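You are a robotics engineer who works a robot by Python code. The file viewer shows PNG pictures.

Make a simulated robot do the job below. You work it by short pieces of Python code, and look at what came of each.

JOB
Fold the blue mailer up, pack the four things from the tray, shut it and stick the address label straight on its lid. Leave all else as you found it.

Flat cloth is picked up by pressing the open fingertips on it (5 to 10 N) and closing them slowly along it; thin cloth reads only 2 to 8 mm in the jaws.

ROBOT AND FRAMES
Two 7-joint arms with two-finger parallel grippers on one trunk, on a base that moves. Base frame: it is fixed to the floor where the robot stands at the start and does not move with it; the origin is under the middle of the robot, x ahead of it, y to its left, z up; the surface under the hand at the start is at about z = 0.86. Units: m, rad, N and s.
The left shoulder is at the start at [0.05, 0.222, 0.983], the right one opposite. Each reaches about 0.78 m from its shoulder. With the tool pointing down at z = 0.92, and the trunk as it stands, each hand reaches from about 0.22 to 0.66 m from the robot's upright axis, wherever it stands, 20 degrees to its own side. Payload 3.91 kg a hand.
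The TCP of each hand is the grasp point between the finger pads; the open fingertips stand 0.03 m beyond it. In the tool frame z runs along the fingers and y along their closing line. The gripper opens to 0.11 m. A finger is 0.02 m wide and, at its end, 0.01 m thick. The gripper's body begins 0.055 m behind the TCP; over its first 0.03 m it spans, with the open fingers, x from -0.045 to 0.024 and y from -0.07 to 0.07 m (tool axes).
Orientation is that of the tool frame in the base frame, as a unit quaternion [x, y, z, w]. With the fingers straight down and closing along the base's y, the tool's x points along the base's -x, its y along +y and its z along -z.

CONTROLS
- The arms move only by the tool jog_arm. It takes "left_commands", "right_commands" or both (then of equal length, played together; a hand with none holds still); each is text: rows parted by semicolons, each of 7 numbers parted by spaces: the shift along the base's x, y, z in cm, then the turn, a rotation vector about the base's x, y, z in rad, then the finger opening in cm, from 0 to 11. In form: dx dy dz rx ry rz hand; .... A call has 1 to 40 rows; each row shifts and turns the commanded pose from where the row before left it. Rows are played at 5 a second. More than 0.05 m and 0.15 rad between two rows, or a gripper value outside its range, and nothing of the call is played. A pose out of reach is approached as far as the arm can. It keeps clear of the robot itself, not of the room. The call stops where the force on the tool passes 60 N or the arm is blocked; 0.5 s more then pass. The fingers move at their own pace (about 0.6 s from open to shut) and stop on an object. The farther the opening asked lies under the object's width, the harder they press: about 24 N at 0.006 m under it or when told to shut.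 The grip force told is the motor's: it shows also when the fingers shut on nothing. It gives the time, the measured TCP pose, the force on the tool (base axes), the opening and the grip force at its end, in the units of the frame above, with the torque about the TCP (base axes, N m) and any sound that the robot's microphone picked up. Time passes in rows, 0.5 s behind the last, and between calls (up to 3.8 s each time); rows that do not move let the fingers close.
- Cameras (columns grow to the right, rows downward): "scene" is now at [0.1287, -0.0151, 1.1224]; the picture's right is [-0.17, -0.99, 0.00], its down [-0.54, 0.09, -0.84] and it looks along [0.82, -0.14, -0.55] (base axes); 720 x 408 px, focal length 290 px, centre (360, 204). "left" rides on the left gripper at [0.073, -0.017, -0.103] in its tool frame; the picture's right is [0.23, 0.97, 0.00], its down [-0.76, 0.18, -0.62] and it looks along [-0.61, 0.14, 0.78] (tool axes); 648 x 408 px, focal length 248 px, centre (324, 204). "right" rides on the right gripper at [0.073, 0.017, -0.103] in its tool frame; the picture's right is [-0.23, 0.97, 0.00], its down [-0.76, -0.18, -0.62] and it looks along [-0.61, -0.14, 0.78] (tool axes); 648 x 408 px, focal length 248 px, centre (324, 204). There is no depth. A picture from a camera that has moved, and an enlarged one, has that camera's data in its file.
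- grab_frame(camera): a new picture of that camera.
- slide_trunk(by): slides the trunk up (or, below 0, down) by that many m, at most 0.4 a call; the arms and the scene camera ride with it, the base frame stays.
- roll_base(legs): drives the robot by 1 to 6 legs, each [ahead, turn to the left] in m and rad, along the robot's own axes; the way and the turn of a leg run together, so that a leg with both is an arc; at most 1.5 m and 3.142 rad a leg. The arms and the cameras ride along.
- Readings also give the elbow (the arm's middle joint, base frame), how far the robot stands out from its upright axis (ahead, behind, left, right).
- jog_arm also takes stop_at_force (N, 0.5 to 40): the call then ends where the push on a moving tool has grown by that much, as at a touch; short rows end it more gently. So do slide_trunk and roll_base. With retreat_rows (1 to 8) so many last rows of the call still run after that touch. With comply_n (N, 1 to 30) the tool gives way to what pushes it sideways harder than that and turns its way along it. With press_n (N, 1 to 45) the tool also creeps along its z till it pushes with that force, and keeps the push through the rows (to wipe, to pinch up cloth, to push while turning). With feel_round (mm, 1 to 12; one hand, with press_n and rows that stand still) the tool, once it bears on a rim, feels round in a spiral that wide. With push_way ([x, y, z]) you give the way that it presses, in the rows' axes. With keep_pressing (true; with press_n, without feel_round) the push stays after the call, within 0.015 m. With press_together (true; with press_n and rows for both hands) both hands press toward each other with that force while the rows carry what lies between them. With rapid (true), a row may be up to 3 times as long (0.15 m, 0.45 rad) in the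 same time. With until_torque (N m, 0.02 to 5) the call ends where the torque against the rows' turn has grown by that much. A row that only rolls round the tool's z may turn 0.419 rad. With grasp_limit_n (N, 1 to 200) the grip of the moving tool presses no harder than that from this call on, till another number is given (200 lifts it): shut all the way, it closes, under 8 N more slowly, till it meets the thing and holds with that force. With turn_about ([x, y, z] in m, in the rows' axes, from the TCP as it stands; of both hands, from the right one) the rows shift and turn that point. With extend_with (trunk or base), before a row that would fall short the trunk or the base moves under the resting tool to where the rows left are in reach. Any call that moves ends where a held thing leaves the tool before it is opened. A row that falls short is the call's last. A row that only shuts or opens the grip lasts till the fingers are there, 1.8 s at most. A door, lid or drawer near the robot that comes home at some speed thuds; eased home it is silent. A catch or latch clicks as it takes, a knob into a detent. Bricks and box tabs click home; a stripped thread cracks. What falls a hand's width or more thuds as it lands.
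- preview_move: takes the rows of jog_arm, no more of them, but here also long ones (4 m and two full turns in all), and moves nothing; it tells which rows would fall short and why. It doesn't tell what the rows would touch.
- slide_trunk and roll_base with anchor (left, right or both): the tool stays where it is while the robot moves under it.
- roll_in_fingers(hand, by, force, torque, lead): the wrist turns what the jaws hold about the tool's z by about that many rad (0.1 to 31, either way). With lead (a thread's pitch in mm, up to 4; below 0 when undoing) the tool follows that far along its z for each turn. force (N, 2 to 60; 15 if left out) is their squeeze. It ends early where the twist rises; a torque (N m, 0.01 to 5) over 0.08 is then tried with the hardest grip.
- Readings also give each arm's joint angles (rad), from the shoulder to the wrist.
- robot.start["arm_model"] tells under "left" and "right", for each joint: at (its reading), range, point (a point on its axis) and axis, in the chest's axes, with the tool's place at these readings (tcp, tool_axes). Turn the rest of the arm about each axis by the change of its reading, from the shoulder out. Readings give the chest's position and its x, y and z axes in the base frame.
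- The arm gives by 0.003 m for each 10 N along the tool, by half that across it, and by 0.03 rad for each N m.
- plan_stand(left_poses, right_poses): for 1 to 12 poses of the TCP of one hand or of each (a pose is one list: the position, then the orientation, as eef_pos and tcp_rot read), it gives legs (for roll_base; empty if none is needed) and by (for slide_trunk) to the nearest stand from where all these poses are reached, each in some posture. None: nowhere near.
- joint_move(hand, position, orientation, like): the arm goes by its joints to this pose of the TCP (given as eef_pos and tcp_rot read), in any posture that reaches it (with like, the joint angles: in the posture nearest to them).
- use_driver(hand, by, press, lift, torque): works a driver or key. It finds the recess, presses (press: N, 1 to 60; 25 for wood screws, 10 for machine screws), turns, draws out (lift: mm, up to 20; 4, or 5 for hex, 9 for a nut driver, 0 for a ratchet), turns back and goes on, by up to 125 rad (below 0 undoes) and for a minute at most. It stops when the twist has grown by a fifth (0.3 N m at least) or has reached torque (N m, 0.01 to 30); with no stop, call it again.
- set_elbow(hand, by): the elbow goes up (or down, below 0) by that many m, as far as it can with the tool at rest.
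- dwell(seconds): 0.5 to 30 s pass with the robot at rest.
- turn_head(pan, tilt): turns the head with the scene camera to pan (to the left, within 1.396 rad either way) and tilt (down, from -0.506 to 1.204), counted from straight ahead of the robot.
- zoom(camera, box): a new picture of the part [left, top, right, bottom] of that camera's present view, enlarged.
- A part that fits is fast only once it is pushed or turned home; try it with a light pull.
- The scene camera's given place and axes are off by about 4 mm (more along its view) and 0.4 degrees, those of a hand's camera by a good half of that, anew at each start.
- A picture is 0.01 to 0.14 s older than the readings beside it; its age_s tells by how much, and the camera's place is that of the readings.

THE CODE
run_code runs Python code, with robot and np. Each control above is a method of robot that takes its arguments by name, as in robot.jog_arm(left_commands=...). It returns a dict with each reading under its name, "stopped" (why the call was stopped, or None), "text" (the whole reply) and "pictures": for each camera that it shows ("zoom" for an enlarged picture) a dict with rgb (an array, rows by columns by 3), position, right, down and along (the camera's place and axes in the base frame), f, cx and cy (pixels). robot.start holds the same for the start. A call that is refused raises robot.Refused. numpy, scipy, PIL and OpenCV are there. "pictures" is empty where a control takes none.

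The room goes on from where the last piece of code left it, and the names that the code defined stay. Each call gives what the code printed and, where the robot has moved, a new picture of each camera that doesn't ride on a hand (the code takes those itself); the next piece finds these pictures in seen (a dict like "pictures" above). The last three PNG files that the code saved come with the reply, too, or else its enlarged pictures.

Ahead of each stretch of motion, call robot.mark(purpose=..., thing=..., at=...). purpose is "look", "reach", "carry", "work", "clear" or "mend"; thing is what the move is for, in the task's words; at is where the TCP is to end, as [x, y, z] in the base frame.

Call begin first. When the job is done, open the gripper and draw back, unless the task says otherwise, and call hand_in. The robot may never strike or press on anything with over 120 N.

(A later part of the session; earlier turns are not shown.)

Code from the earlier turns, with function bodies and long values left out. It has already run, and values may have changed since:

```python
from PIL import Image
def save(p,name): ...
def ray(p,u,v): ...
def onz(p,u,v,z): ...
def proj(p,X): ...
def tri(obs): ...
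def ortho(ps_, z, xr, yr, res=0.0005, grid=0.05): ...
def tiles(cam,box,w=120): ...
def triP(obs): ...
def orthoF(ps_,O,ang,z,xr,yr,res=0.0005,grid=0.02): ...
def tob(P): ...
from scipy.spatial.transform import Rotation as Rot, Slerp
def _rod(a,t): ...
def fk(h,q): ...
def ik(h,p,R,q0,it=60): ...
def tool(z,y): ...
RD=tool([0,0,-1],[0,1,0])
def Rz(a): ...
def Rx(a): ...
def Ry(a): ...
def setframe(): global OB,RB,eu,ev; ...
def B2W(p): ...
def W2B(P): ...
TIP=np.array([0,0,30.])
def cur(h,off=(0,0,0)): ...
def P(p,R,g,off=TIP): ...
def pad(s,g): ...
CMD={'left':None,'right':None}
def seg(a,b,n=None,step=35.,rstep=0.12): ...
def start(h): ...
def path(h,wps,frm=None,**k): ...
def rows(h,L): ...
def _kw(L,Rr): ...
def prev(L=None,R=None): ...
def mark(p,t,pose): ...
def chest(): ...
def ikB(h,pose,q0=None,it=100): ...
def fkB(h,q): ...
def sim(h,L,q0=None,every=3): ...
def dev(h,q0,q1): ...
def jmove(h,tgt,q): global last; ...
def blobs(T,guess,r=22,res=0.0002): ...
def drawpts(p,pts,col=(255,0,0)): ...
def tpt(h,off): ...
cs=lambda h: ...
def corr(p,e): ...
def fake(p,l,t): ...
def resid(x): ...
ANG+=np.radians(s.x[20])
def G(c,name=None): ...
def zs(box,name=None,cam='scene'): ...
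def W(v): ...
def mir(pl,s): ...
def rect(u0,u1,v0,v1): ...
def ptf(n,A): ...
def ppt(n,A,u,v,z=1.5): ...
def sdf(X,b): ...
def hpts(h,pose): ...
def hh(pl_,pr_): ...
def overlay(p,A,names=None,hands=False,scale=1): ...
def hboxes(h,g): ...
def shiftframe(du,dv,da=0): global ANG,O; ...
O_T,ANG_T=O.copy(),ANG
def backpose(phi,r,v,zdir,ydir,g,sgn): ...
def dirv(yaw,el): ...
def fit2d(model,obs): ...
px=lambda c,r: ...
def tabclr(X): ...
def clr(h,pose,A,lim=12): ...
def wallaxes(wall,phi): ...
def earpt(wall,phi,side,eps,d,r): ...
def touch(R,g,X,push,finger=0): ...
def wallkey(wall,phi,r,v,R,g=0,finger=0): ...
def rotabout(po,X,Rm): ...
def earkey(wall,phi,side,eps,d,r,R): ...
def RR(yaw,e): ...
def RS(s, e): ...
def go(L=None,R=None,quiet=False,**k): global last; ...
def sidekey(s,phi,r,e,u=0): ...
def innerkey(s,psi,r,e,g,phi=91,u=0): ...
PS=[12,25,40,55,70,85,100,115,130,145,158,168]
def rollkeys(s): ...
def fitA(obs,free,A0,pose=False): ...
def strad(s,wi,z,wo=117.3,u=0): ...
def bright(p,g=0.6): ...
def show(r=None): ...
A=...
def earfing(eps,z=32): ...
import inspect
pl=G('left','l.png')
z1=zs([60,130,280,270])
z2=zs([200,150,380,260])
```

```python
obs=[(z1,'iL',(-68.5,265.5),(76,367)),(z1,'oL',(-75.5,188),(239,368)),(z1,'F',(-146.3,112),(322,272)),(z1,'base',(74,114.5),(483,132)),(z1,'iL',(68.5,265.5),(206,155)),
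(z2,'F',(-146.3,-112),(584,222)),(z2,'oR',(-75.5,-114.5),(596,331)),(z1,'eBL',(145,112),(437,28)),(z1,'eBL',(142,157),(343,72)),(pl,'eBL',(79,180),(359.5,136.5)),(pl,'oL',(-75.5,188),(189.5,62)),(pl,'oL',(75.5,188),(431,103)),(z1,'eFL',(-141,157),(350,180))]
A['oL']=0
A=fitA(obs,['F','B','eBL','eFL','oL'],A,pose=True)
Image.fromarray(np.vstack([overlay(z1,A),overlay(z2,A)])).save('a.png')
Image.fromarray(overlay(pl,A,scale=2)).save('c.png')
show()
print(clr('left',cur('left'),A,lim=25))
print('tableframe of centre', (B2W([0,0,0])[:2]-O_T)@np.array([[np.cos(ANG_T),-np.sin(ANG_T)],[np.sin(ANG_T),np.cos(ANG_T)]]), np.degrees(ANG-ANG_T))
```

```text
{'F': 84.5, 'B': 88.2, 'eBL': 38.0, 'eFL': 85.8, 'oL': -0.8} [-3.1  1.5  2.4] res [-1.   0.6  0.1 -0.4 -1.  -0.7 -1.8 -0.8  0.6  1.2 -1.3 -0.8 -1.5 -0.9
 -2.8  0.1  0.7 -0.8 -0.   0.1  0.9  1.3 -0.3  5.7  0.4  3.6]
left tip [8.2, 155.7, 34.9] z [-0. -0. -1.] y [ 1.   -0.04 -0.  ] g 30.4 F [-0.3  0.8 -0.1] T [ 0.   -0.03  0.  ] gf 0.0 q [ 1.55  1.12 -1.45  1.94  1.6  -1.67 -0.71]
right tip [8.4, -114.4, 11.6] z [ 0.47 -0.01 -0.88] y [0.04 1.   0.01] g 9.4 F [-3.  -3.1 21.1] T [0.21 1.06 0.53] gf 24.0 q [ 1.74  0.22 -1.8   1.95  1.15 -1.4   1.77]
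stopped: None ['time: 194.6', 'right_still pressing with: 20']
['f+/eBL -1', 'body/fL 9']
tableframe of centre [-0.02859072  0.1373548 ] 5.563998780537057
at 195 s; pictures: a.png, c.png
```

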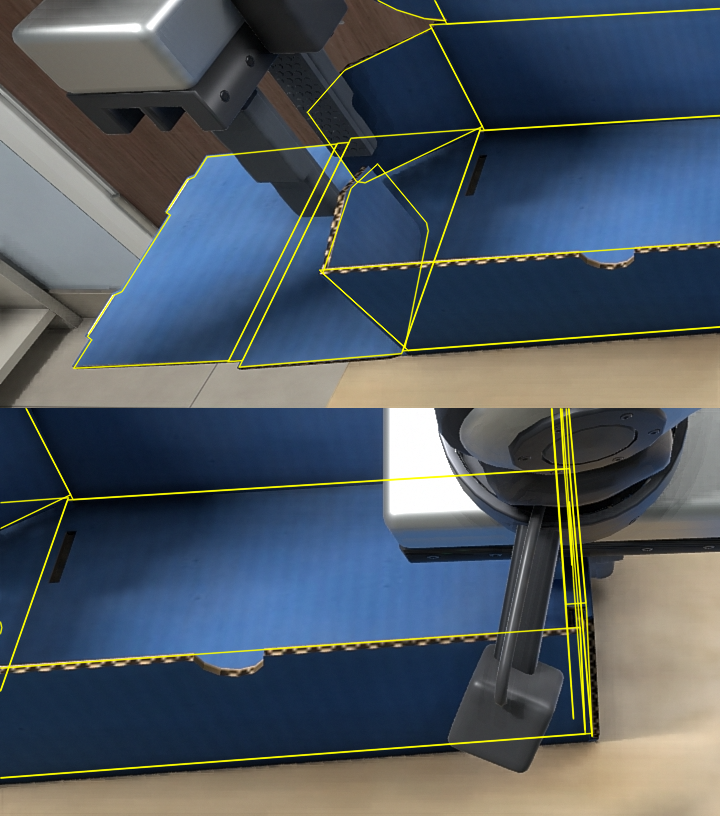

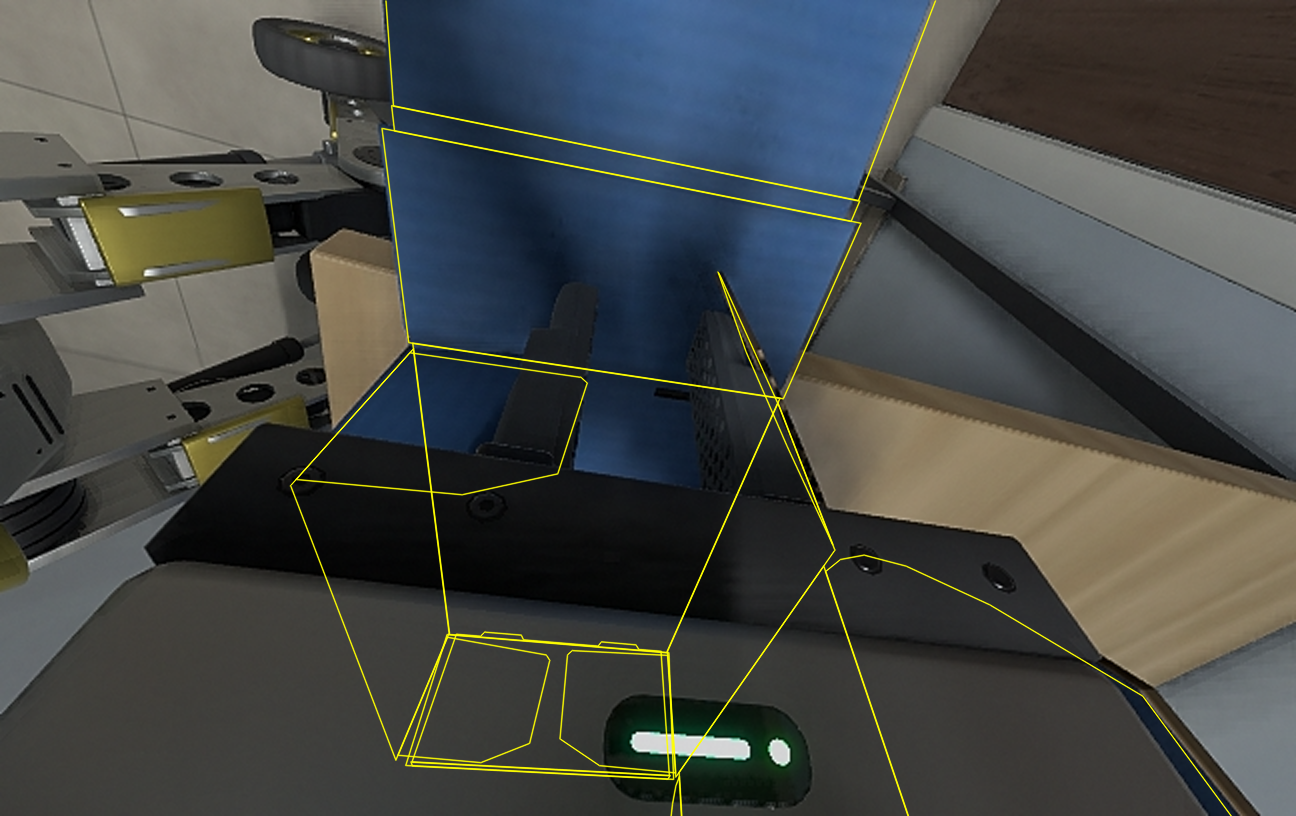

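```python
CMD['left']=cur('left')[:2]+(30.,)
Re=RR(-76,36)
K=[earkey('B',88,1,e,d,30,Re) for e,d in[(50,50),(70,48),(90,46),(110,46),(125,46),(138,46)]]
for k,e in zip(K,(50,70,90,110,125,138)):
    print(e,np.round(k[0]+k[1]@TIP,1),clr('left',k,dict(A,eBL=e,eFL=80),lim=14),hh(k,cur('right')))
R0=cur('left')[1]
def mid(Ra,Rb,t): return Rot.from_rotvec(Rot.from_matrix(Rb@Ra.T).as_rotvec()*t).as_matrix()@Ra
w1=P([5,180,40],mid(R0,Re,0.12),12); w2=P([14,196,42],mid(R0,Re,0.6),0); w3=P([38,182,34],Re,0)
L1=path('left',[w1,w2,w3],rstep=0.13)
for w in L1: print(np.round(w[0]+w[1]@TIP),clr('left',w,A,lim=10))
prev(L=L1+path('left',K,frm=w3))
sim('left',L1+path('left',K,frm=w3))
```

```text
50 [ 47.2 152.2  27.2] ['f+/eBL 4', 'f-/eBL 0'] (217, 'f-', 'body')
70 [ 39.2 137.1  27. ] ['f+/eBL 5', 'f-/eBL 1'] (201, 'f-', 'body')
90 [ 33.4 120.6  26.5] ['f+/eBL 6', 'f-/eBL 1'] (185, 'f-', 'body')
110 [ 26.  103.2  25.5] ['f+/base 13', 'f+/eBL 5', 'f-/eBL 1'] (168, 'f-', 'body')
125 [27.8 91.3 25.2] ['f+/base 13', 'f+/eBL 4', 'f-/eBL 0'] (157, 'f-', 'body')
138 [33.6 82.6 25.4] ['f+/base 13', 'f+/eBL 4', 'f-/eBL 0'] (151, 'f-', 'body')
[  6. 168.  37.] ['f+/eBL 4', 'body/fL 7']
[  5. 180.  40.] ['body/fL 9']
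[  6. 182.  40.] []
[  6. 184.  40.] []
[  7. 187.  40.] []
[  9. 189.  40.] []
[ 10. 191.  41.] []
[ 12. 194.  41.] []
[ 14. 196.  42.] []
[ 18. 193.  41.] []
[ 21. 191.  39.] []
[ 25. 188.  38.] []
[ 29. 186.  37.] []
[ 34. 184.  35.] ['f-/eBL 10']
[ 38. 182.  34.] ['f-/eBL 7']
preview(21): every row is in reach
0 [ 1.55  1.16 -1.44  1.9   1.66 -1.66 -0.7 ] err 0.0000 elbow [-196.  375.  225.]
3 [ 1.51  1.23 -1.42  1.77  1.84 -1.62 -0.58] err 0.0000 elbow [-216.  386.  222.]
6 [ 1.46  1.3  -1.41  1.67  2.02 -1.54 -0.43] err 0.0000 elbow [-234.  394.  218.]
9 [ 1.4   1.37 -1.42  1.61  2.2  -1.41 -0.26] err 0.0000 elbow [-253.  402.  215.]
12 [ 1.33  1.43 -1.44  1.63  2.36 -1.21 -0.09] err 0.0000 elbow [-271.  407.  214.]
15 [ 1.28  1.41 -1.47  1.7   2.43 -0.98  0.08] err 0.0000 elbow [-268.  406.  209.]
18 [ 1.28  1.42 -1.49  1.88  2.34 -0.83  0.22] err 0.0000 elbow [-269.  407.  209.]
20 [ 1.3   1.36 -1.5   1.89  2.29 -0.8   0.29] err 0.0002 elbow [-253.  401.  205.]
at 195 s; pictures: scene
```

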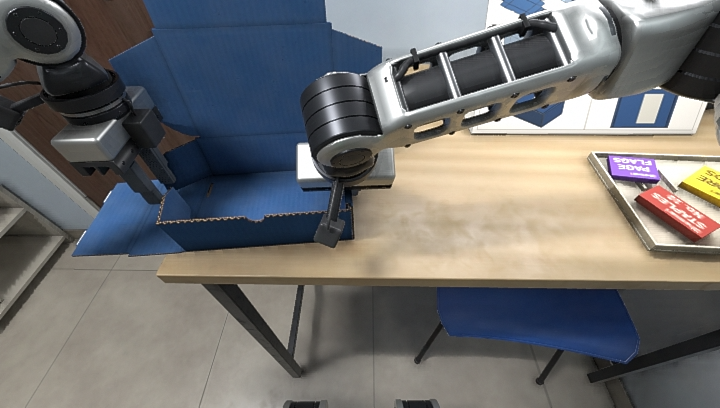

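```python
w3=P([44,184,33],Re,0)
L1=path('left',[w1,w2,w3],rstep=0.13)
mark('mend','back-left ear of the mailer',w3)
go(L=L1)
pl=G('left','l.png'); z1=zs([60,130,280,270])
Image.fromarray(np.vstack([bright(z1),overlay(z1,A)])).save('a.png')
```

```text
left off by [ 1.3 -1.6 -1.7]
left tip [45.3, 182.3, 31.3] z [ 0.2  -0.79 -0.59] y [-0.   0.6 -0.8] g 0.1 F [-0.1 -1.  -0.1] T [0.03 0.01 0.01] gf 18.5 q [ 1.21  1.45 -1.38  1.63  2.46 -1.06  0.02]
right tip [8.4, -114.5, 11.6] z [ 0.47 -0.02 -0.88] y [0.04 1.   0.  ] g 9.4 F [-1.5 -2.3 20.1] T [0.21 0.96 0.42] gf 23.9 q [ 1.74  0.22 -1.8   1.95  1.15 -1.4   1.77]
stopped: None ['time: 198.2', 'right_still pressing with: 20']
Traceback (most recent call last):
  File "code91", line 6, in <module>
    Image.fromarray(np.vstack([bright(z1),overlay(z1,A)])).save('a.png')
                    ~~~~~~~~~^^^^^^^^^^^^^^^^^^^^^^^^^^^^
ValueError: all the input arrays must have same number of dimensions, but the array at index 0 has 2 dimension(s) and the array at index 1 has 3 dimension(s)
at 198 s; pictures: scene, l.png
```

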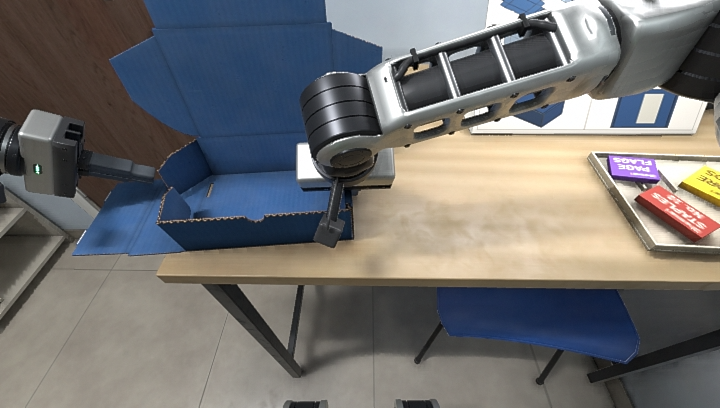

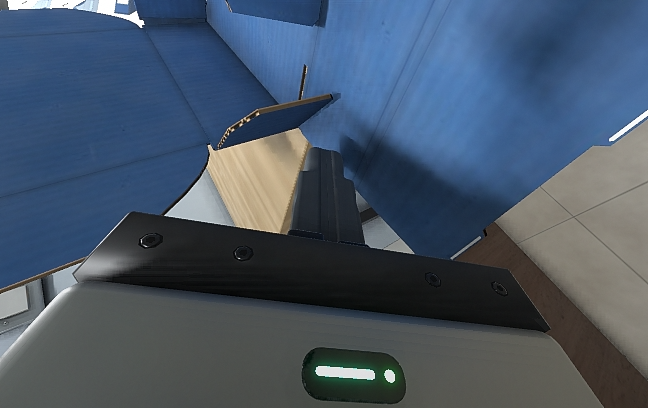

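```python
K=[earkey('B',88,1,e,d,30,Re) for e,d in[(55,46),(72,46),(90,45),(110,45),(125,45),(138,45)]]
mark('mend','back-left ear of the mailer',K[-1])
go(L=path('left',K,step=25))
z1=zs([60,130,280,270]);pl=G('left','l.png')
A['eBL']=138
Image.fromarray(np.vstack([np.asarray(z1['rgb']),overlay(z1,A)])).save('a.png')
```

```text
left tip [33.5, 82.5, 26.4] z [ 0.19 -0.79 -0.59] y [-0.   0.6 -0.8] g 0.1 F [-0.2  0.2 -0.4] T [ 0.06  0.03 -0.01] gf 18.7 q [ 1.31  1.36 -1.52  1.89  2.3  -0.8   0.29]
right tip [8.4, -114.8, 11.6] z [ 0.47 -0.02 -0.88] y [0.04 1.   0.  ] g 9.4 F [-2.9 -2.7 20.8] T [0.2  1.25 0.27] gf 23.9 q [ 1.74  0.22 -1.8   1.95  1.16 -1.4   1.77]
stopped: None ['time: 200.0', 'right_still pressing with: 20']
at 200 s; pictures: scene, l.png, a.png
```

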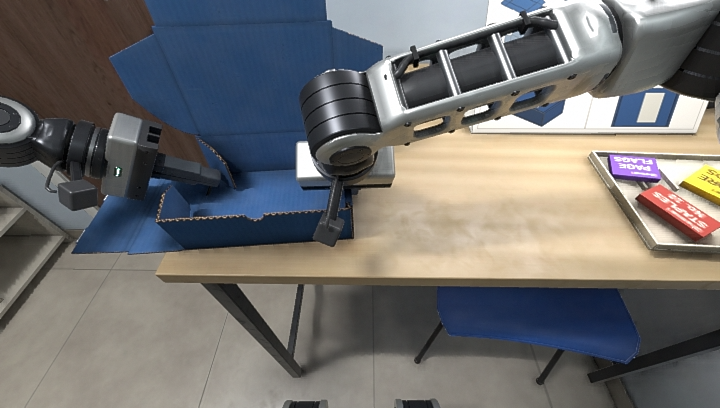

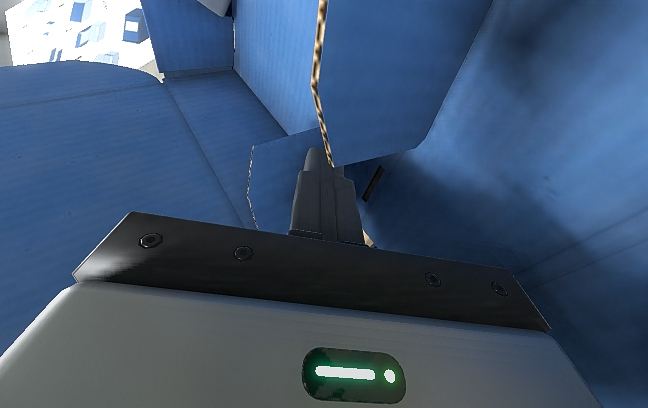

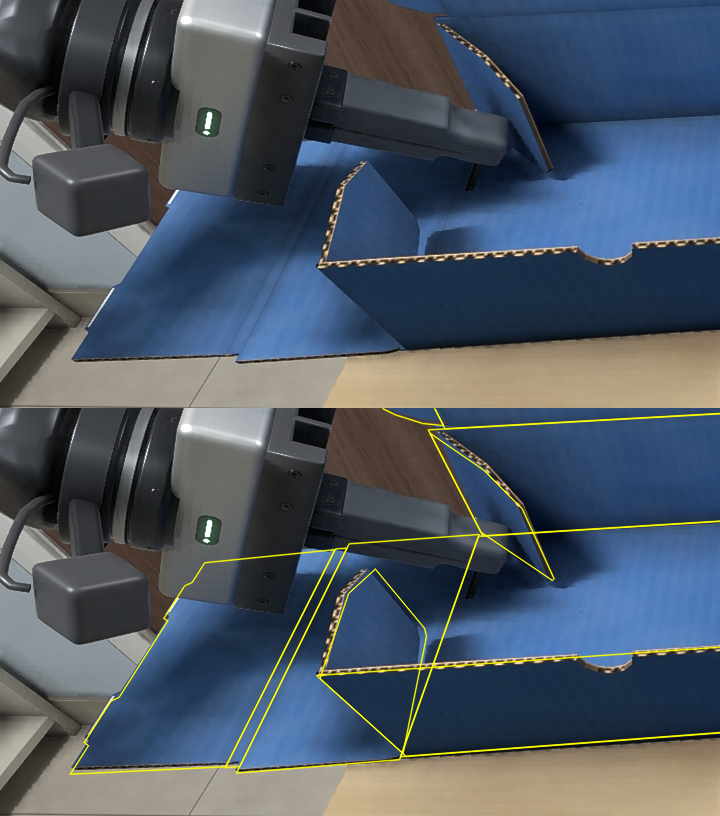

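```python
print(PS)
Ru=RS(1,33)
SK=[(22,33),(35,42),(48,52),(62,62),(76,70),(90,75)]
KS=[sidekey(1,p,128,e) for p,e in SK]
a1=P([24,135,30],Re,0);a2=P([12,225,34],mid(Re,Ru,0.6),0);a3=P([2,278,12],Ru,0);a4=P([0,280,-14],Ru,0);a5=P([0,250,-12],Ru,0)
Lo=path('left',[a1,a2,a3,a4,a5],step=35)
A.update(eBL=80,eFL=80)
for w in Lo: print(np.round(w[0]+w[1]@TIP),clr('left',w,A,lim=10))
for k,(p,e) in zip(KS,SK): print(p,np.round(k[0]+k[1]@TIP),clr('left',k,dict(A,oL=p),lim=12),hh(k,cur('right')))
Lr=path('left',KS,frm=a5)
prev(L=Lo+Lr); sim('left',Lo+Lr)
```

```text
[12, 25, 40, 55, 70, 85, 100, 115, 130, 145, 158, 168]
[ 29. 109.  28.] ['f+/eBL -6', 'f-/eBL -6']
[ 24. 135.  30.] ['f+/eBL 9', 'f-/eBL 4']
[ 20. 165.  31.] []
[ 16. 195.  33.] []
[ 12. 225.  34.] []
[  7. 251.  23.] []
[  2. 278.  12.] []
[  0. 280. -14.] ['f-/iL 9']
[  0. 250. -12.] ['f+/iL -0', 'f-/iL -6']
22 [ -0. 239.  40.] ['f+/iL 5', 'f-/iL -5'] (292, 'f-', 'body')
35 [  0. 226.  67.] ['f+/iL 6', 'f-/iL -4'] (277, 'f-', 'body')
48 [ -0. 209.  90.] ['f+/iL 8', 'f-/iL -2'] (258, 'f-', 'body')
62 [  0. 184. 109.] ['f+/iL 9', 'f-/iL -1'] (232, 'f-', 'body')
76 [  0. 156. 122.] ['f+/iL 9', 'f-/iL -0'] (203, 'f-', 'body')
90 [ -0. 125. 127.] ['f+/iL 9', 'f-/iL -0'] (165, 'body', 'wrist')
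preview(20): every row is in reach
0 [ 1.3   1.42 -1.5   1.86  2.35 -0.85  0.21] err 0.0000 elbow [-269.  407.  209.]
3 [ 1.29  1.49 -1.49  1.63  2.52 -1.17 -0.04] err 0.0000 elbow [-290.  413.  215.]
6 [ 1.25  1.42 -1.52  1.23  2.6  -1.53 -0.29] err 0.0000 elbow [-272.  408.  206.]
9 [ 1.25  1.45 -1.52  1.38  2.59 -1.43 -0.22] err 0.0000 elbow [-278.  410.  209.]
12 [ 1.4   1.49 -1.43  1.56  2.39 -1.45  0.08] err 0.0000 elbow [-288.  413.  221.]
15 [ 1.55  1.42 -1.35  1.74  2.13 -1.52  0.44] err 0.0000 elbow [-268.  407.  228.]
18 [ 1.66  1.26 -1.33  1.85  1.96 -1.65  0.74] err 0.0000 elbow [-224.  390.  240.]
19 [ 1.7   1.14 -1.34  1.88  1.91 -1.68  0.88] err 0.0000 elbow [-195.  373.  248.]
at 200 s; pictures: scene
```

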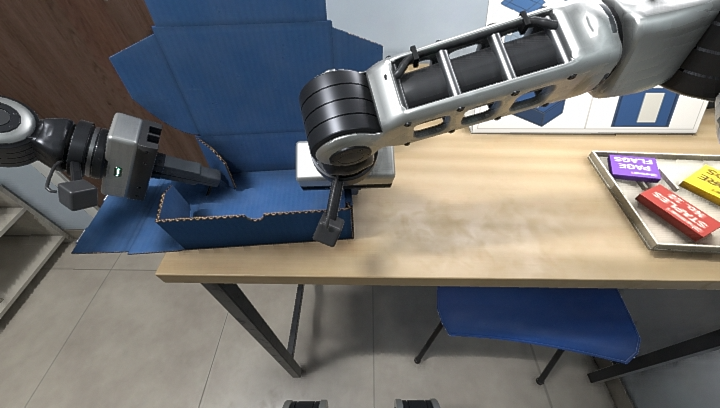

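```python
robot.mark(purpose='mend',thing='back-left ear of the mailer',at=[float(x) for x in B2W(CMD['left'][0])])
last=robot.dwell(seconds=2.5)
a4=P([0,279,-14],Ru,0)
Lo=path('left',[a1,a2,a3,a4],step=35)
mark('reach','left side wall of the mailer',a4)
go(L=Lo)
z1=zs([60,130,280,270]);pl=G('left','l.png')
Image.fromarray(np.vstack([np.asarray(z1['rgb']),overlay(z1,A)])).save('a.png')
```

```text
left tip [0.0, 278.6, -14.1] z [-0.   -0.84 -0.55] y [-0.    0.55 -0.84] g 0.1 F [ 0.4  0.8 -0.6] T [0.03 0.03 0.01] gf 18.5 q [ 1.14  1.4  -1.47  1.2   2.61 -1.51 -0.35]
right tip [8.5, -114.8, 11.6] z [ 0.47 -0.02 -0.88] y [0.04 1.   0.  ] g 9.3 F [-2.1 -2.3 20.8] T [0.21 0.95 0.34] gf 24.1 q [ 1.74  0.22 -1.8   1.95  1.16 -1.4   1.77]
stopped: None ['time: 204.8', 'right_still pressing with: 20']
at 205 s; pictures: scene, l.png, a.png
```

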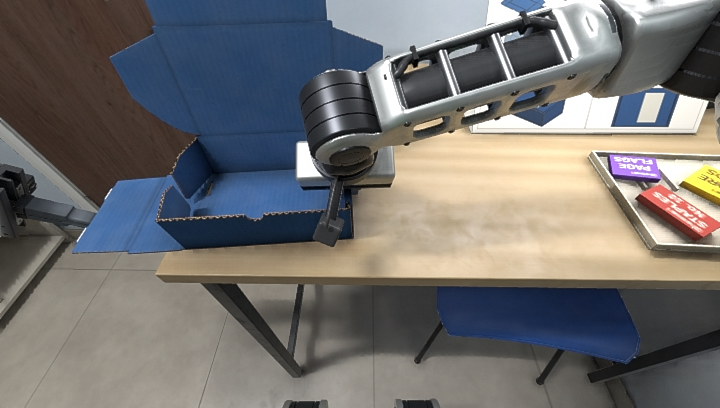

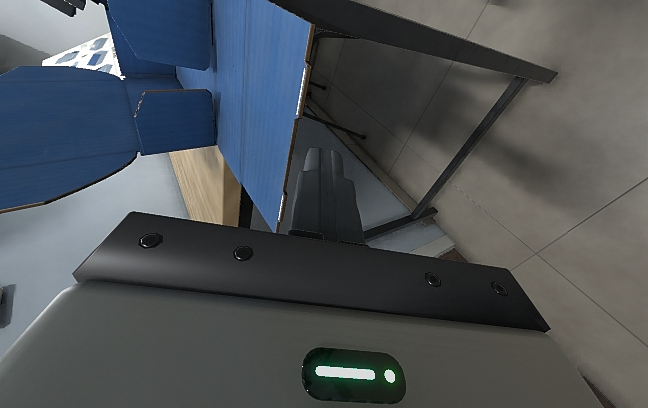

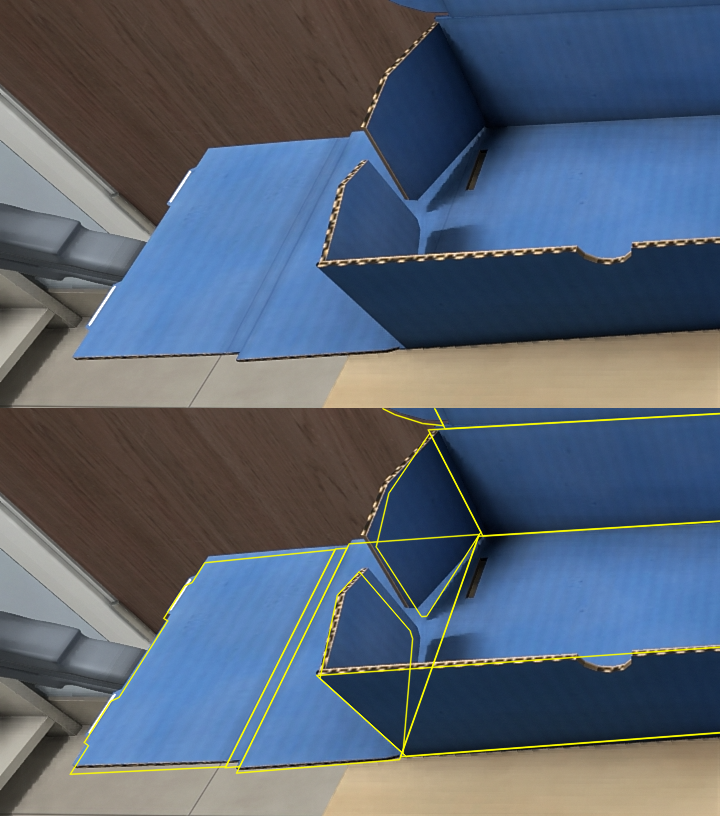

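```python
z3=zs([140,120,240,176]); z4=zs([130,195,230,255])
Image.fromarray(np.vstack([np.asarray(z3['rgb']),np.asarray(z4['rgb'])])).save('b.png')
obs=[(z1,'iL',(-68.5,265.5),(76,358)),(z1,'oL',(-75.5,188),(238,360)),(z1,'F',(-146.3,112),(320,264)),(z1,'base',(74,114.5),(486,127)),(z1,'iL',(68.5,265.5),(208,149)),(z1,'base',(-75.5,114.5),(402,348)),
(z2,'F',(-146.3,-112),(584,222)),(z2,'oR',(-75.5,-114.5),(596,331)),(z1,'eBL',(145,112),(437,23)),(z1,'eBL',(142,157),(383,71)),(z1,'eBL',(129,181),(364,127)),(z1,'eBL',(79,180),(412,199)),(z1,'eFL',(-141,157),(341,186)),(z1,'eFL',(-128,181),(365,162))]
A=fitA(obs,['F','B','eBL','eFL','oL'],A,pose=True)
Image.fromarray(overlay(pl,A,scale=2)).save('c.png')
```

```text
{'F': 84.5, 'B': 85.3, 'eBL': 73.0, 'eFL': 79.9, 'oL': -0.1} [-0.  -1.9 -0.6] res [-1.2  0.4  0.8  0.1  0.2  0.3 -1.3 -0.3  1.  -0.2  0.4  0.5 -0.2 -0.
 -0.3  0.1  0.5 -1.8  0.7  1.6  0.1 -0.5 -0.7  0.5  0.4 -0.5 -0.4 -0.3]
at 205 s; pictures: b.png, c.png
```

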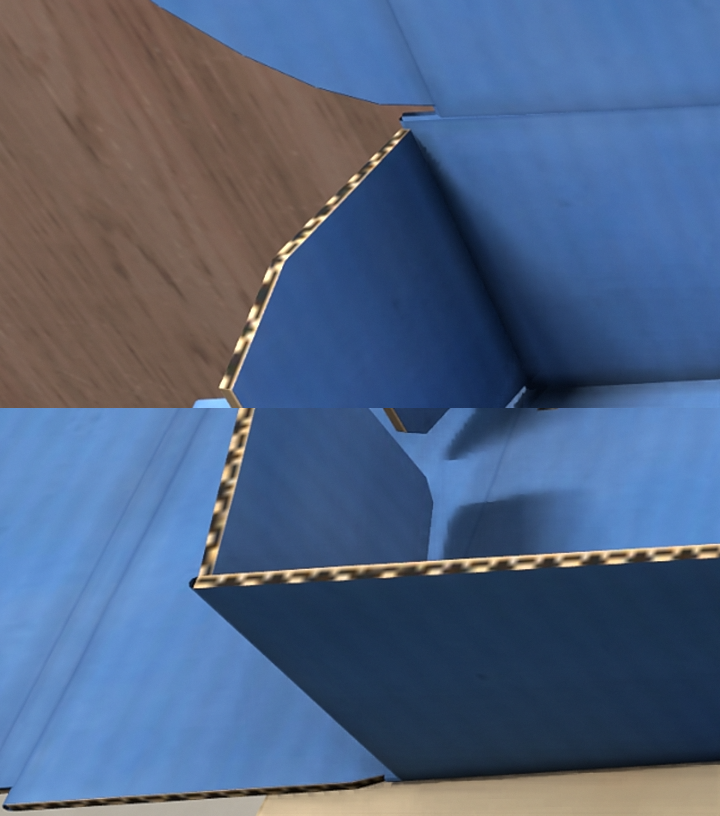

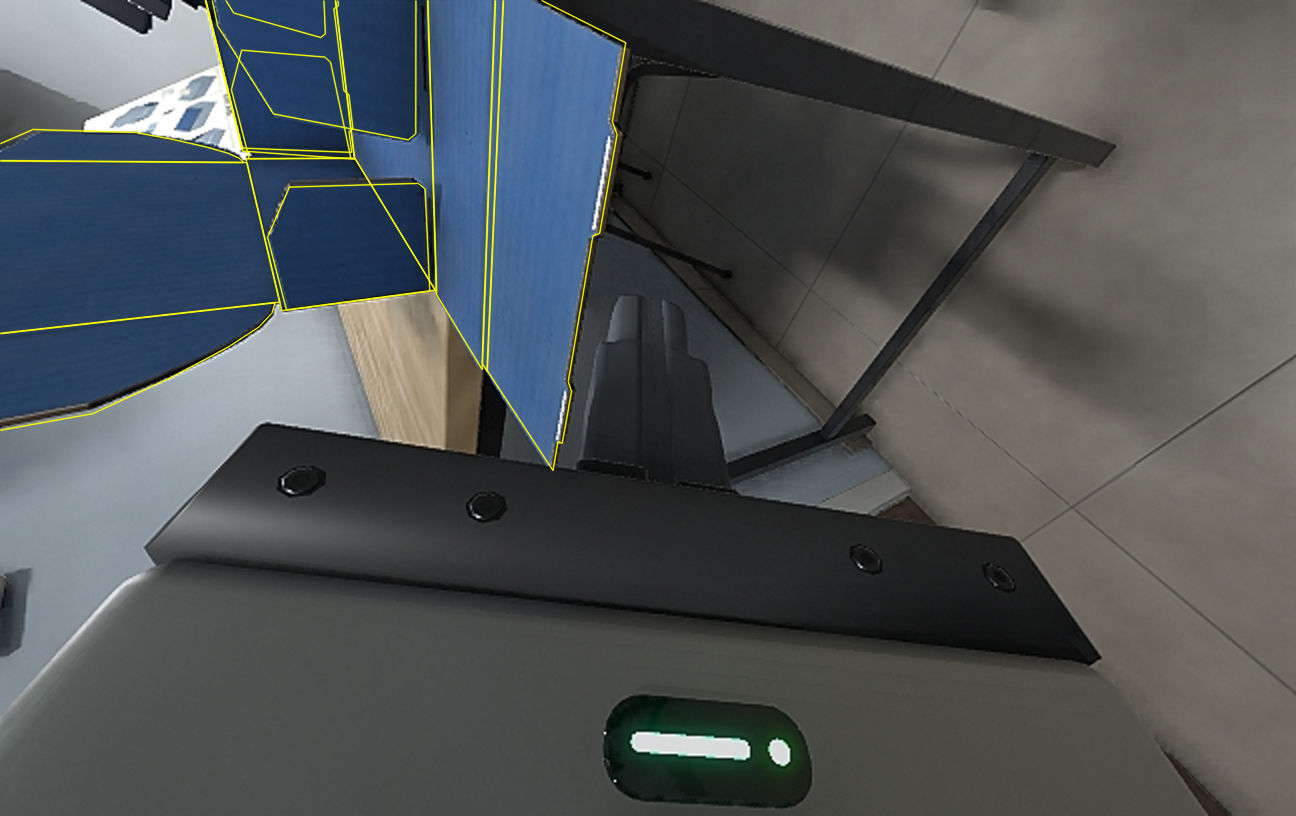

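```python
KS=[sidekey(1,p,128,e) for p,e in SK]
a5=P([0,252,-10],Ru,0)
L=path('left',[a5]+KS[:3],step=16,rstep=0.09)
mark('work','left side wall of the mailer',KS[-1])
go(L=L)
z1=zs([60,100,300,270])
A['oL']=48
Image.fromarray(np.vstack([np.asarray(z1['rgb']),overlay(z1,A)])).save('a.png');pl=G('left','l.png')
```

```text
left off by [ 0.8 -2.   1.6]
left tip [1.2, 207.5, 91.0] z [ 0.   -0.61 -0.79] y [ 0.    0.79 -0.61] g 0.1 F [ 1.4  2.9 -1.9] T [0.09 0.   0.  ] gf 18.7 q [ 1.54  1.45 -1.41  1.68  2.21 -1.5   0.32]
right tip [11.0, -111.5, 10.9] z [ 0.47 -0.   -0.88] y [0.03 1.   0.01] g 9.4 F [-2.4 -4.8 19.7] T [0.51 0.98 0.59] gf 24.4 q [ 1.74  0.23 -1.8   1.96  1.15 -1.4   1.77]
stopped: None ['time: 207.8', 'right_still pressing with: 20']
at 208 s; pictures: scene, a.png, l.png
```

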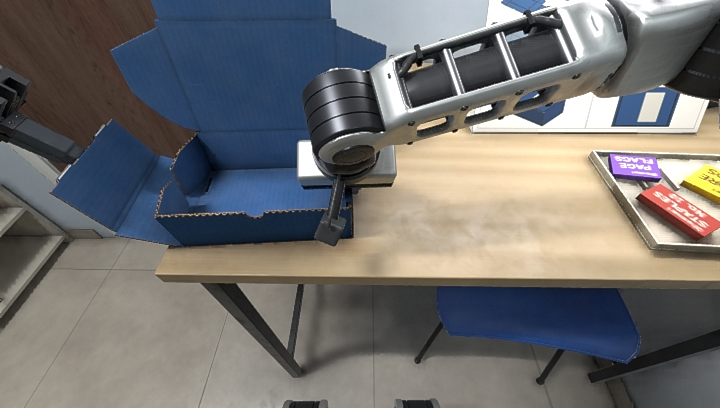

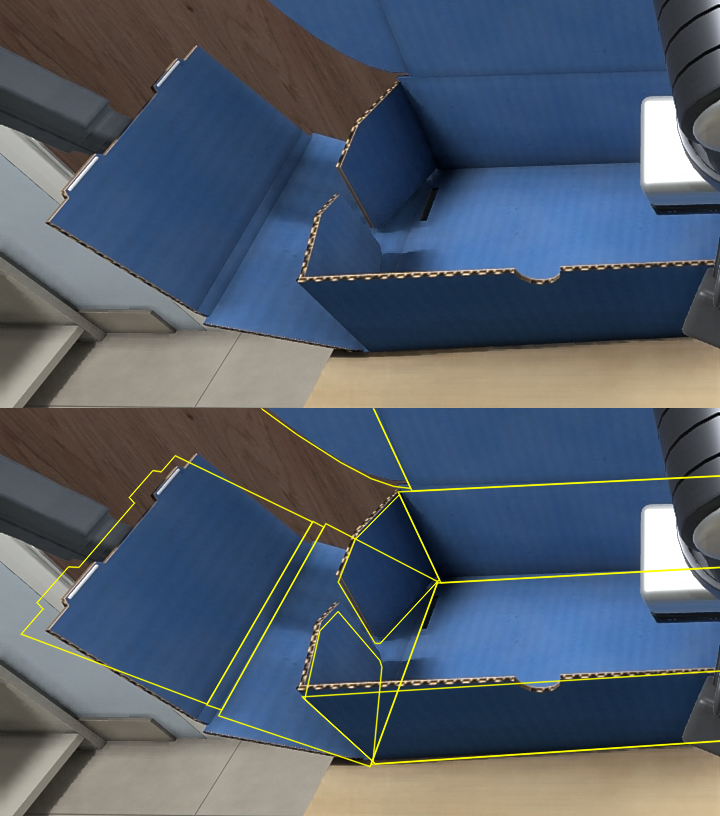

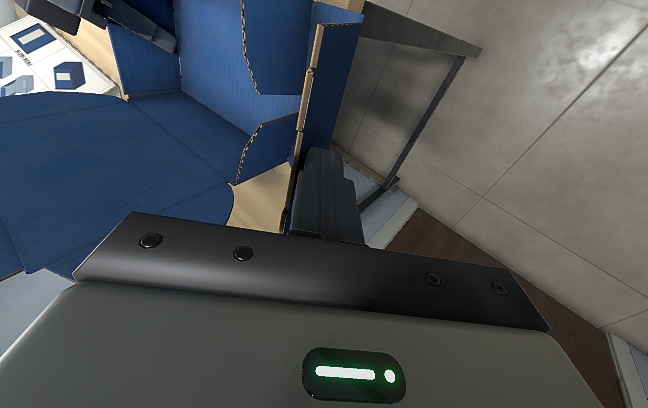

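```python
z3=zs([140,150,240,206]); z4=zs([110,195,210,255]); zl=zs([200,60,380,200],cam='left')
Image.fromarray(np.vstack([np.asarray(z3['rgb']),np.asarray(z4['rgb'])])).save('b.png')
save(zl,'c.png')
obs=[(z1,'iL',(-68.5,265.5),(47,223)),(z1,'oL',(-75.5,188),(205,323)),(z1,'iL',(68.5,265.5),(196,47)),(z1,'oL',(75.5,188),(312,133)),(z1,'iL',(-71.5,194.5),(200,314))]
A1=fitA(obs,['oL','sL','iL'],A)
obs=[(z1,'F',(-146.3,112),(298,280)),(z1,'eBL',(145,112),(400,83)),(z1,'eBL',(142,157),(357,123)),(z1,'eBL',(129,181),(338,164)),(z1,'eBL',(79,180),(374,227)),(z1,'eFL',(-141,157),(319,213)),(z1,'eFL',(-128,181),(337,196))]
A1=fitA(obs,['F','B','eBL','eFL'],A1)
Image.fromarray(overlay(z1,A1)).save('a.png')
```

```text
{'oL': 33.8, 'sL': 13.2, 'iL': 23.1} [] res [ 0.3  0.6  3.4  0.9 -0.2 -0.3  3.9  0.1  0.2 -0.2]
{'F': 87.0, 'B': 81.1, 'eBL': 73.3, 'eFL': 78.2} [] res [ 3.   1.6  1.4 -0.3 -0.4 -0.2 -0.1 -0.3  0.2  1.5  1.1  4.3  0.8  4.7]
at 208 s; pictures: b.png, c.png, a.png
```

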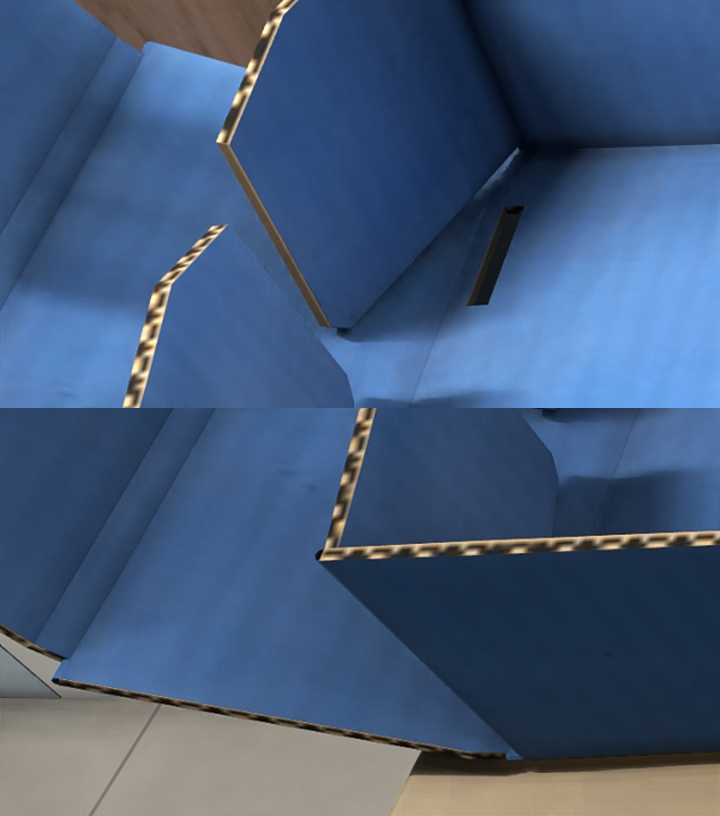

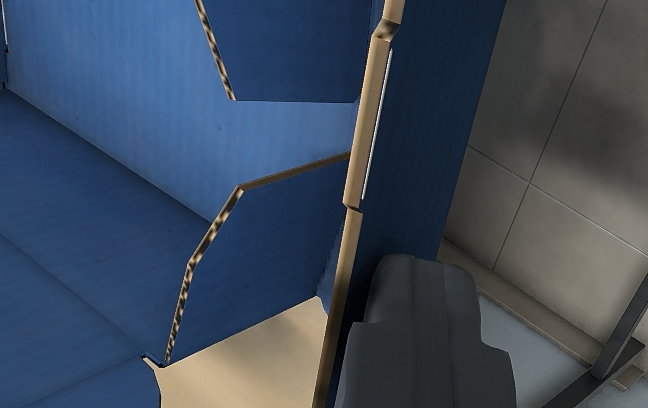

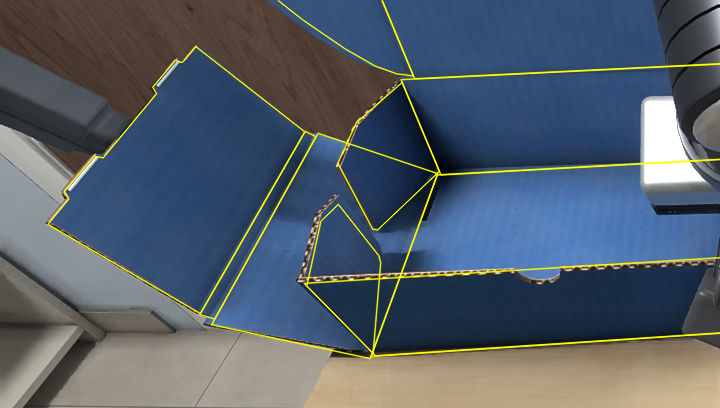

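```python
def lkey(phi,psi,r,e,g=0,u=0):
    Aa={'oL':phi,'sL':psi*0.4,'iL':psi*0.6}
    X=ppt('iL',Aa,u,194.5+r,0);nn=ptf('iL',Aa)[0][:,2]
    return touch(RS(1,e),g,X,nn,finger=-1),Aa
Rh=Ry(-8)@Rx(22)@RD
print(np.round(Rh,2))
def hook(g,dz=0,u=28,v0=46):
    po=P([u,v0,0],Rh,g,off=(0,-g/2,30))
    C=np.array([(x,y,30) for x in(-9.5,9.5) for y in(-g/2-9.3,-g/2)])@Rh.T+po[0]
    return (po[0]+[0,0,2.7+dz-C[:,2].min()],Rh,float(g))
Ar=dict(A,oL=18,sL=8,iL=12,eBL=73)
c0=CMD['right'];print(np.round(c0[0]+c0[1]@TIP,1),c0[2],np.round(cur('right',TIP)[0],1))
pc,Rc_,_=cur('right')
r1=(pc-Rc_[:,2]*12,Rc_,26.);r2=P([-18,-111,92],Ry(-18)@RD,34);r3=P([10,0,125],mid(r2[1],Rh,0.6),85);r4=hook(110,62);r5=hook(110,4)
LR=path('right',[r1,r2,r3,r4,r5],step=38)
lb=sidekey(1,22,126,33)
for w in LR: print(np.round(w[0]+w[1]@TIP),round(w[2]),clr('right',w,Ar,lim=9),hh(lb,w))
prev(R=LR); sim('right',LR+[hook(66)])
LK=[(18,20,45,30),(30,22,38,38),(45,24,30,48),(60,25,24,55),(72,25,22,60),(80,25,22,62)]
for k in LK:
    po,Aa=lkey(*k);Ab=dict(A,eBL=118,eFL=88,**Aa);print(k,np.round(po[0]+po[1]@TIP),clr('left',po,Ab,lim=8),clr('right',hook(66),Ab,lim=8),hh(po,hook(66)))
```

```text
[[-0.99 -0.05  0.13]
 [ 0.    0.93  0.37]
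 [-0.14  0.37 -0.92]]
[  13.  -113.     4.8] 0.0 [  11.  -111.5   10.9]
[   5. -111.   21.] 26 ['f-/oR 8', 'body/oR 9', 'f+/sR 8', 'f-/sR 8', 'body/sR 9', 'f+/iR 8'] (291, 'f-', 'body')
[  -6. -111.   57.] 30 [] (300, 'f-', 'body')
[ -18. -111.   92.] 34 [] (313, 'f-', 'body')
[ -9. -74. 103.] 51 [] (276, 'f-', 'f+')
[  1. -37. 114.] 68 [] (236, 'f-', 'f+')
[ 10.  -0. 125.] 85 [] (200, 'f-', 'f+')
[ 15.  32. 113.] 93 [] (165, 'f-', 'f+')
[ 20.  65. 101.] 102 [] (131, 'f-', 'f+')
[25. 97. 90.] 110 [] (98, 'f-', 'f+')
[25. 97. 61.] 110 [] (82, 'f-', 'f+')
[25. 97. 32.] 110 ['f-/base 4', 'f-/table 6'] (75, 'f-', 'f+')
preview(11): every row is in reach
0 [ 1.76  0.24 -1.77  1.98  1.18 -1.42  1.77] err 0.0000 elbow [ -98. -394.  275.]
3 [ 1.85  0.18 -1.56  1.77  1.58 -1.49  1.53] err 0.0000 elbow [-102. -378.  306.]
6 [ 1.78 -0.05 -1.48  1.39  1.63 -1.37  1.39] err 0.0000 elbow [ -93. -307.  286.]
9 [ 1.64 -0.22 -1.52  1.16  1.59 -1.22  1.3 ] err 0.0000 elbow [ -94. -259.  245.]
11 [ 1.58 -0.14 -1.58  1.26  1.54 -1.16  1.32] err 0.0000 elbow [ -89. -281.  224.]
(18, 20, 45, 30) [ -0. 231.  46.] ['f-/iL -1'] ['f-/base 0', 'f+/eBL 4', 'f-/table 2'] (112, 'f-', 'f+')
(30, 22, 38, 38) [  0. 214.  64.] ['f-/iL -0'] ['f-/base 0', 'f+/eBL 4', 'f-/table 2'] (99, 'f-', 'f+')
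(45, 24, 30, 48) [ -0. 189.  80.] ['f-/iL -1'] ['f-/base 0', 'f+/eBL 4', 'f-/table 2'] (75, 'f-', 'f+')
(60, 25, 24, 55) [  0. 165.  90.] ['f-/iL -1'] ['f-/base 0', 'f+/eBL 4', 'f-/table 2'] (54, 'f-', 'f+')
(72, 25, 22, 60) [  0. 145.  96.] ['f+/iL 8', 'f-/iL 1'] ['f-/base 0', 'f+/eBL 4', 'f+/oL 7', 'f-/table 2'] (37, 'f-', 'f+')
(80, 25, 22, 62) [ -0. 131.  98.] ['f+/iL 7', 'f-/iL 1'] ['f-/base 0', 'f+/eBL 4', 'f+/oL 3', 'f-/table 2'] (25, 'f-', 'f+')
at 208 s; pictures: scene
```

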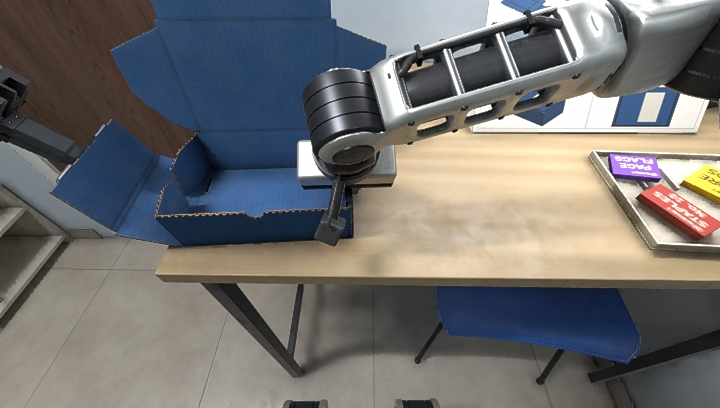

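```python
mark('mend','left side wall of the mailer',lb)
go(L=path('left',[sidekey(1,35,127,42),lb],step=20),quiet=True)
mark('mend','back-left ear of the mailer',r5)
go(R=path('right',[r1,r2],step=38))
go(R=path('right',[r3,r4],step=38))
z1=zs([60,100,300,270]);pr=G('right','r.png');pl=G('left')
Image.fromarray(np.vstack([np.asarray(z1['rgb']),overlay(z1,Ar)])).save('a.png')
Image.fromarray(overlay(pr,Ar,scale=2)).save('r.png')
```

```text
right off by [-0.8  1.3 -3.5]
left tip [-1.8, 239.1, 38.4] z [-0.   -0.84 -0.55] y [ 0.    0.55 -0.84] g 0.1 F [ 0.5 -0.  -0.4] T [-0.02 -0.02  0.02] gf 18.4 q [ 1.32  1.47 -1.5   1.43  2.57 -1.45 -0.14]
right tip [-18.7, -109.9, 88.5] z [ 0.31 -0.   -0.95] y [-0.    1.   -0.01] g 34.2 F [0.3 0.6 0.6] T [-0.01  0.01  0.  ] gf 0.1 q [ 1.85  0.25 -1.59  1.9   1.52 -1.54  1.59]
stopped: None ['time: 211.1']
left tip [-1.8, 239.1, 38.5] z [-0.   -0.84 -0.55] y [ 0.    0.55 -0.84] g 0.1 F [ 0.3 -0.9 -0.6] T [ 0.01 -0.02 -0.01] gf 18.4 q [ 1.32  1.47 -1.5   1.43  2.57 -1.45 -0.14]
right tip [23.6, 96.3, 90.1] z [ 0.14  0.37 -0.92] y [-0.05  0.93  0.37] g 109.1 F [-0.3  0.4  0.3] T [-0.    0.03 -0.03] gf 0.0 q [ 1.69 -0.22 -1.47  1.16  1.6  -1.28  1.3 ]
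stopped: None ['time: 212.8']
at 213 s; pictures: scene, a.png, r.png
```

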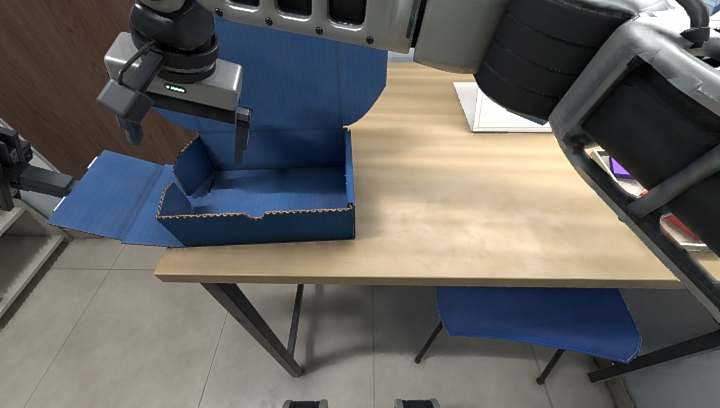

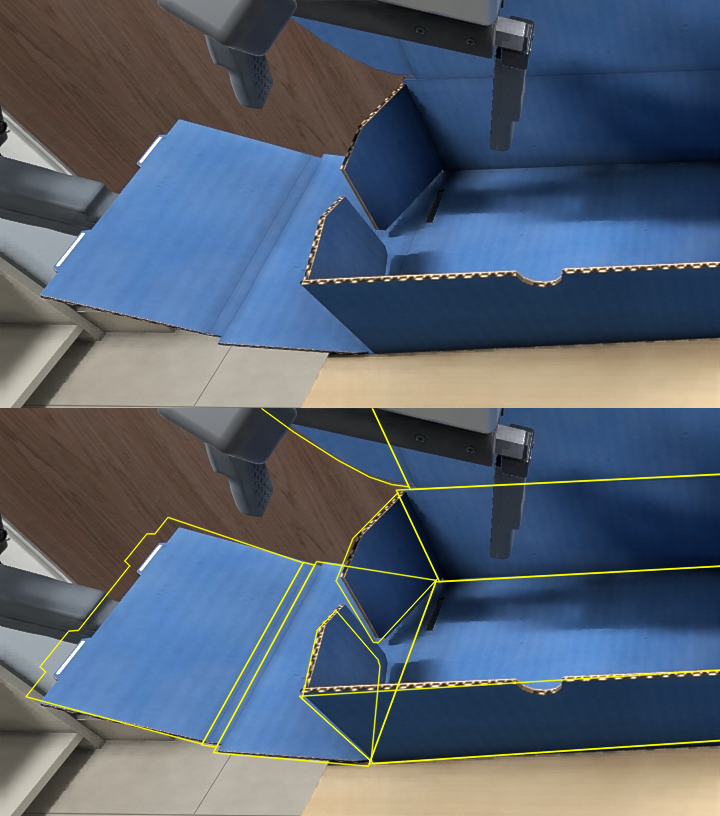

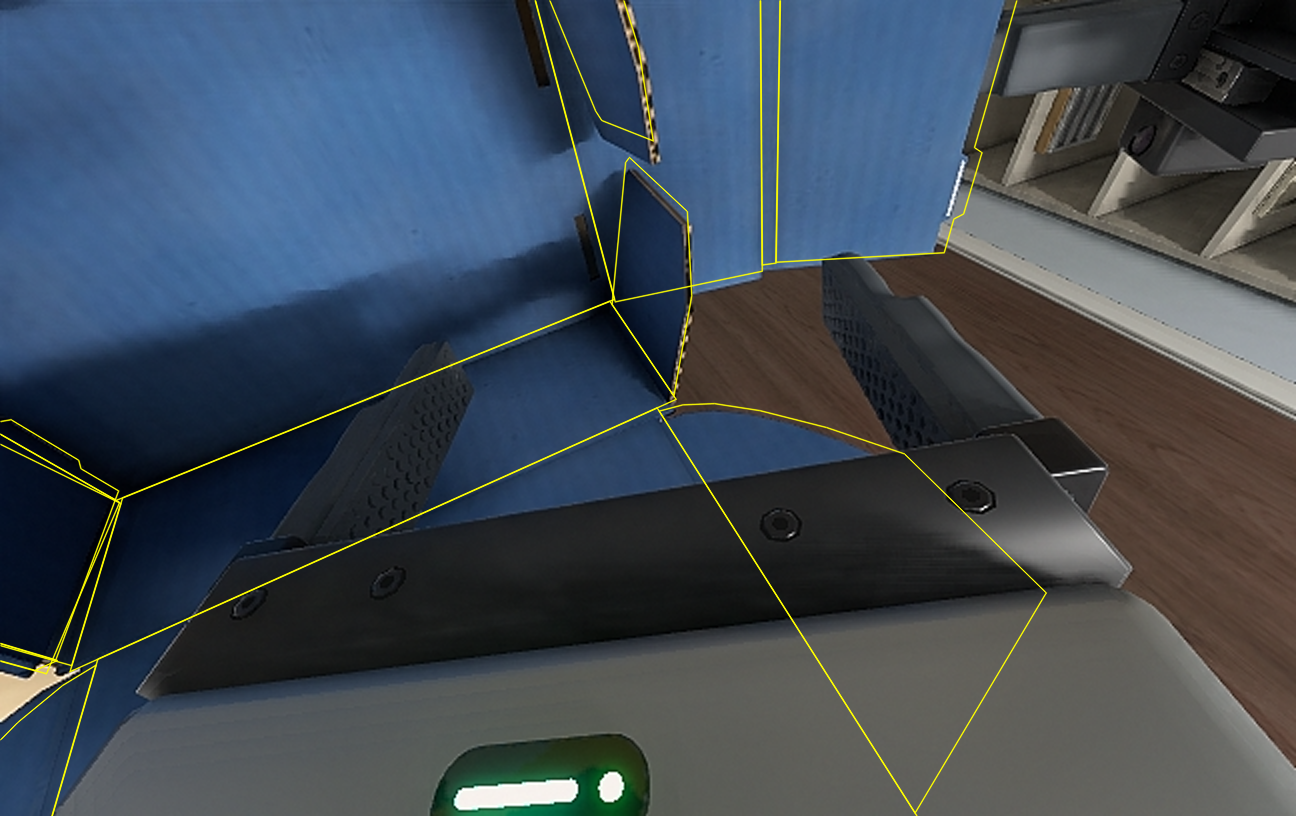

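```python
z2=zs([200,110,420,250]);save(z2,'b.png')
obs=[(z1,'iL',(-68.5,265.5),(41,296)),(z1,'oL',(-75.5,188),(219,343)),(z1,'iL',(68.5,265.5),(178,120)),(z1,'oL',(75.5,188),(322,155)),(z1,'F',(-146.3,112),(302,283)),(z1,'base',(74,114.5),(443,171)),(z1,'base',(-75.5,114.5),(373,352)),
(z1,'eBL',(145,112),(405,85)),(z1,'eBL',(142,157),(360,126)),(z1,'eBL',(129,181),(342,168)),(z1,'eFL',(-128,181),(344,198)),(pr,'eBL',(129,181),(344,112)),(pr,'eFL',(-128,181),(328,81)),(pr,'oL',(75.5,188),(380,139)),
(G('scene'),'oR',(-75.5,-114.5),(355,238)),(G('scene'),'F',(-146.3,-112),(351,208))]
A=fitA(obs,['F','B','eBL','eFL','oL','iL'],dict(Ar,sL=4),pose=True)
Image.fromarray(np.vstack([overlay(z1,A),overlay(z2,A)])).save('a.png')
r5=hook(110,4)
print(clr('right',r5,A,lim=12),clr('right',hook(110,0),A,lim=12))
```

```text
{'F': 84.9, 'B': 85.1, 'eBL': 72.7, 'eFL': 80.2, 'oL': 15.4, 'iL': 10.7} [ 1.6 -1.8 -0.7] res [-0.4  0.1  0.8 -0.8  0.2  0.   1.4 -1.4  0.9 -0.5 -1.5 -0.3 -0.8  0.8
 -0.8 -2.1 -0.9  0.  -0.6  0.1 -0.9 -0.  -1.1 -0.1 -2.2 -1.8 -2.2 -0.6
 -1.4 -0.3 -0.2 -0.7]
['f-/base 4', 'f+/eBL 9', 'f-/table 6'] ['f-/base 0', 'f+/eBL 7', 'f-/table 2']
at 213 s; pictures: b.png, a.png
```

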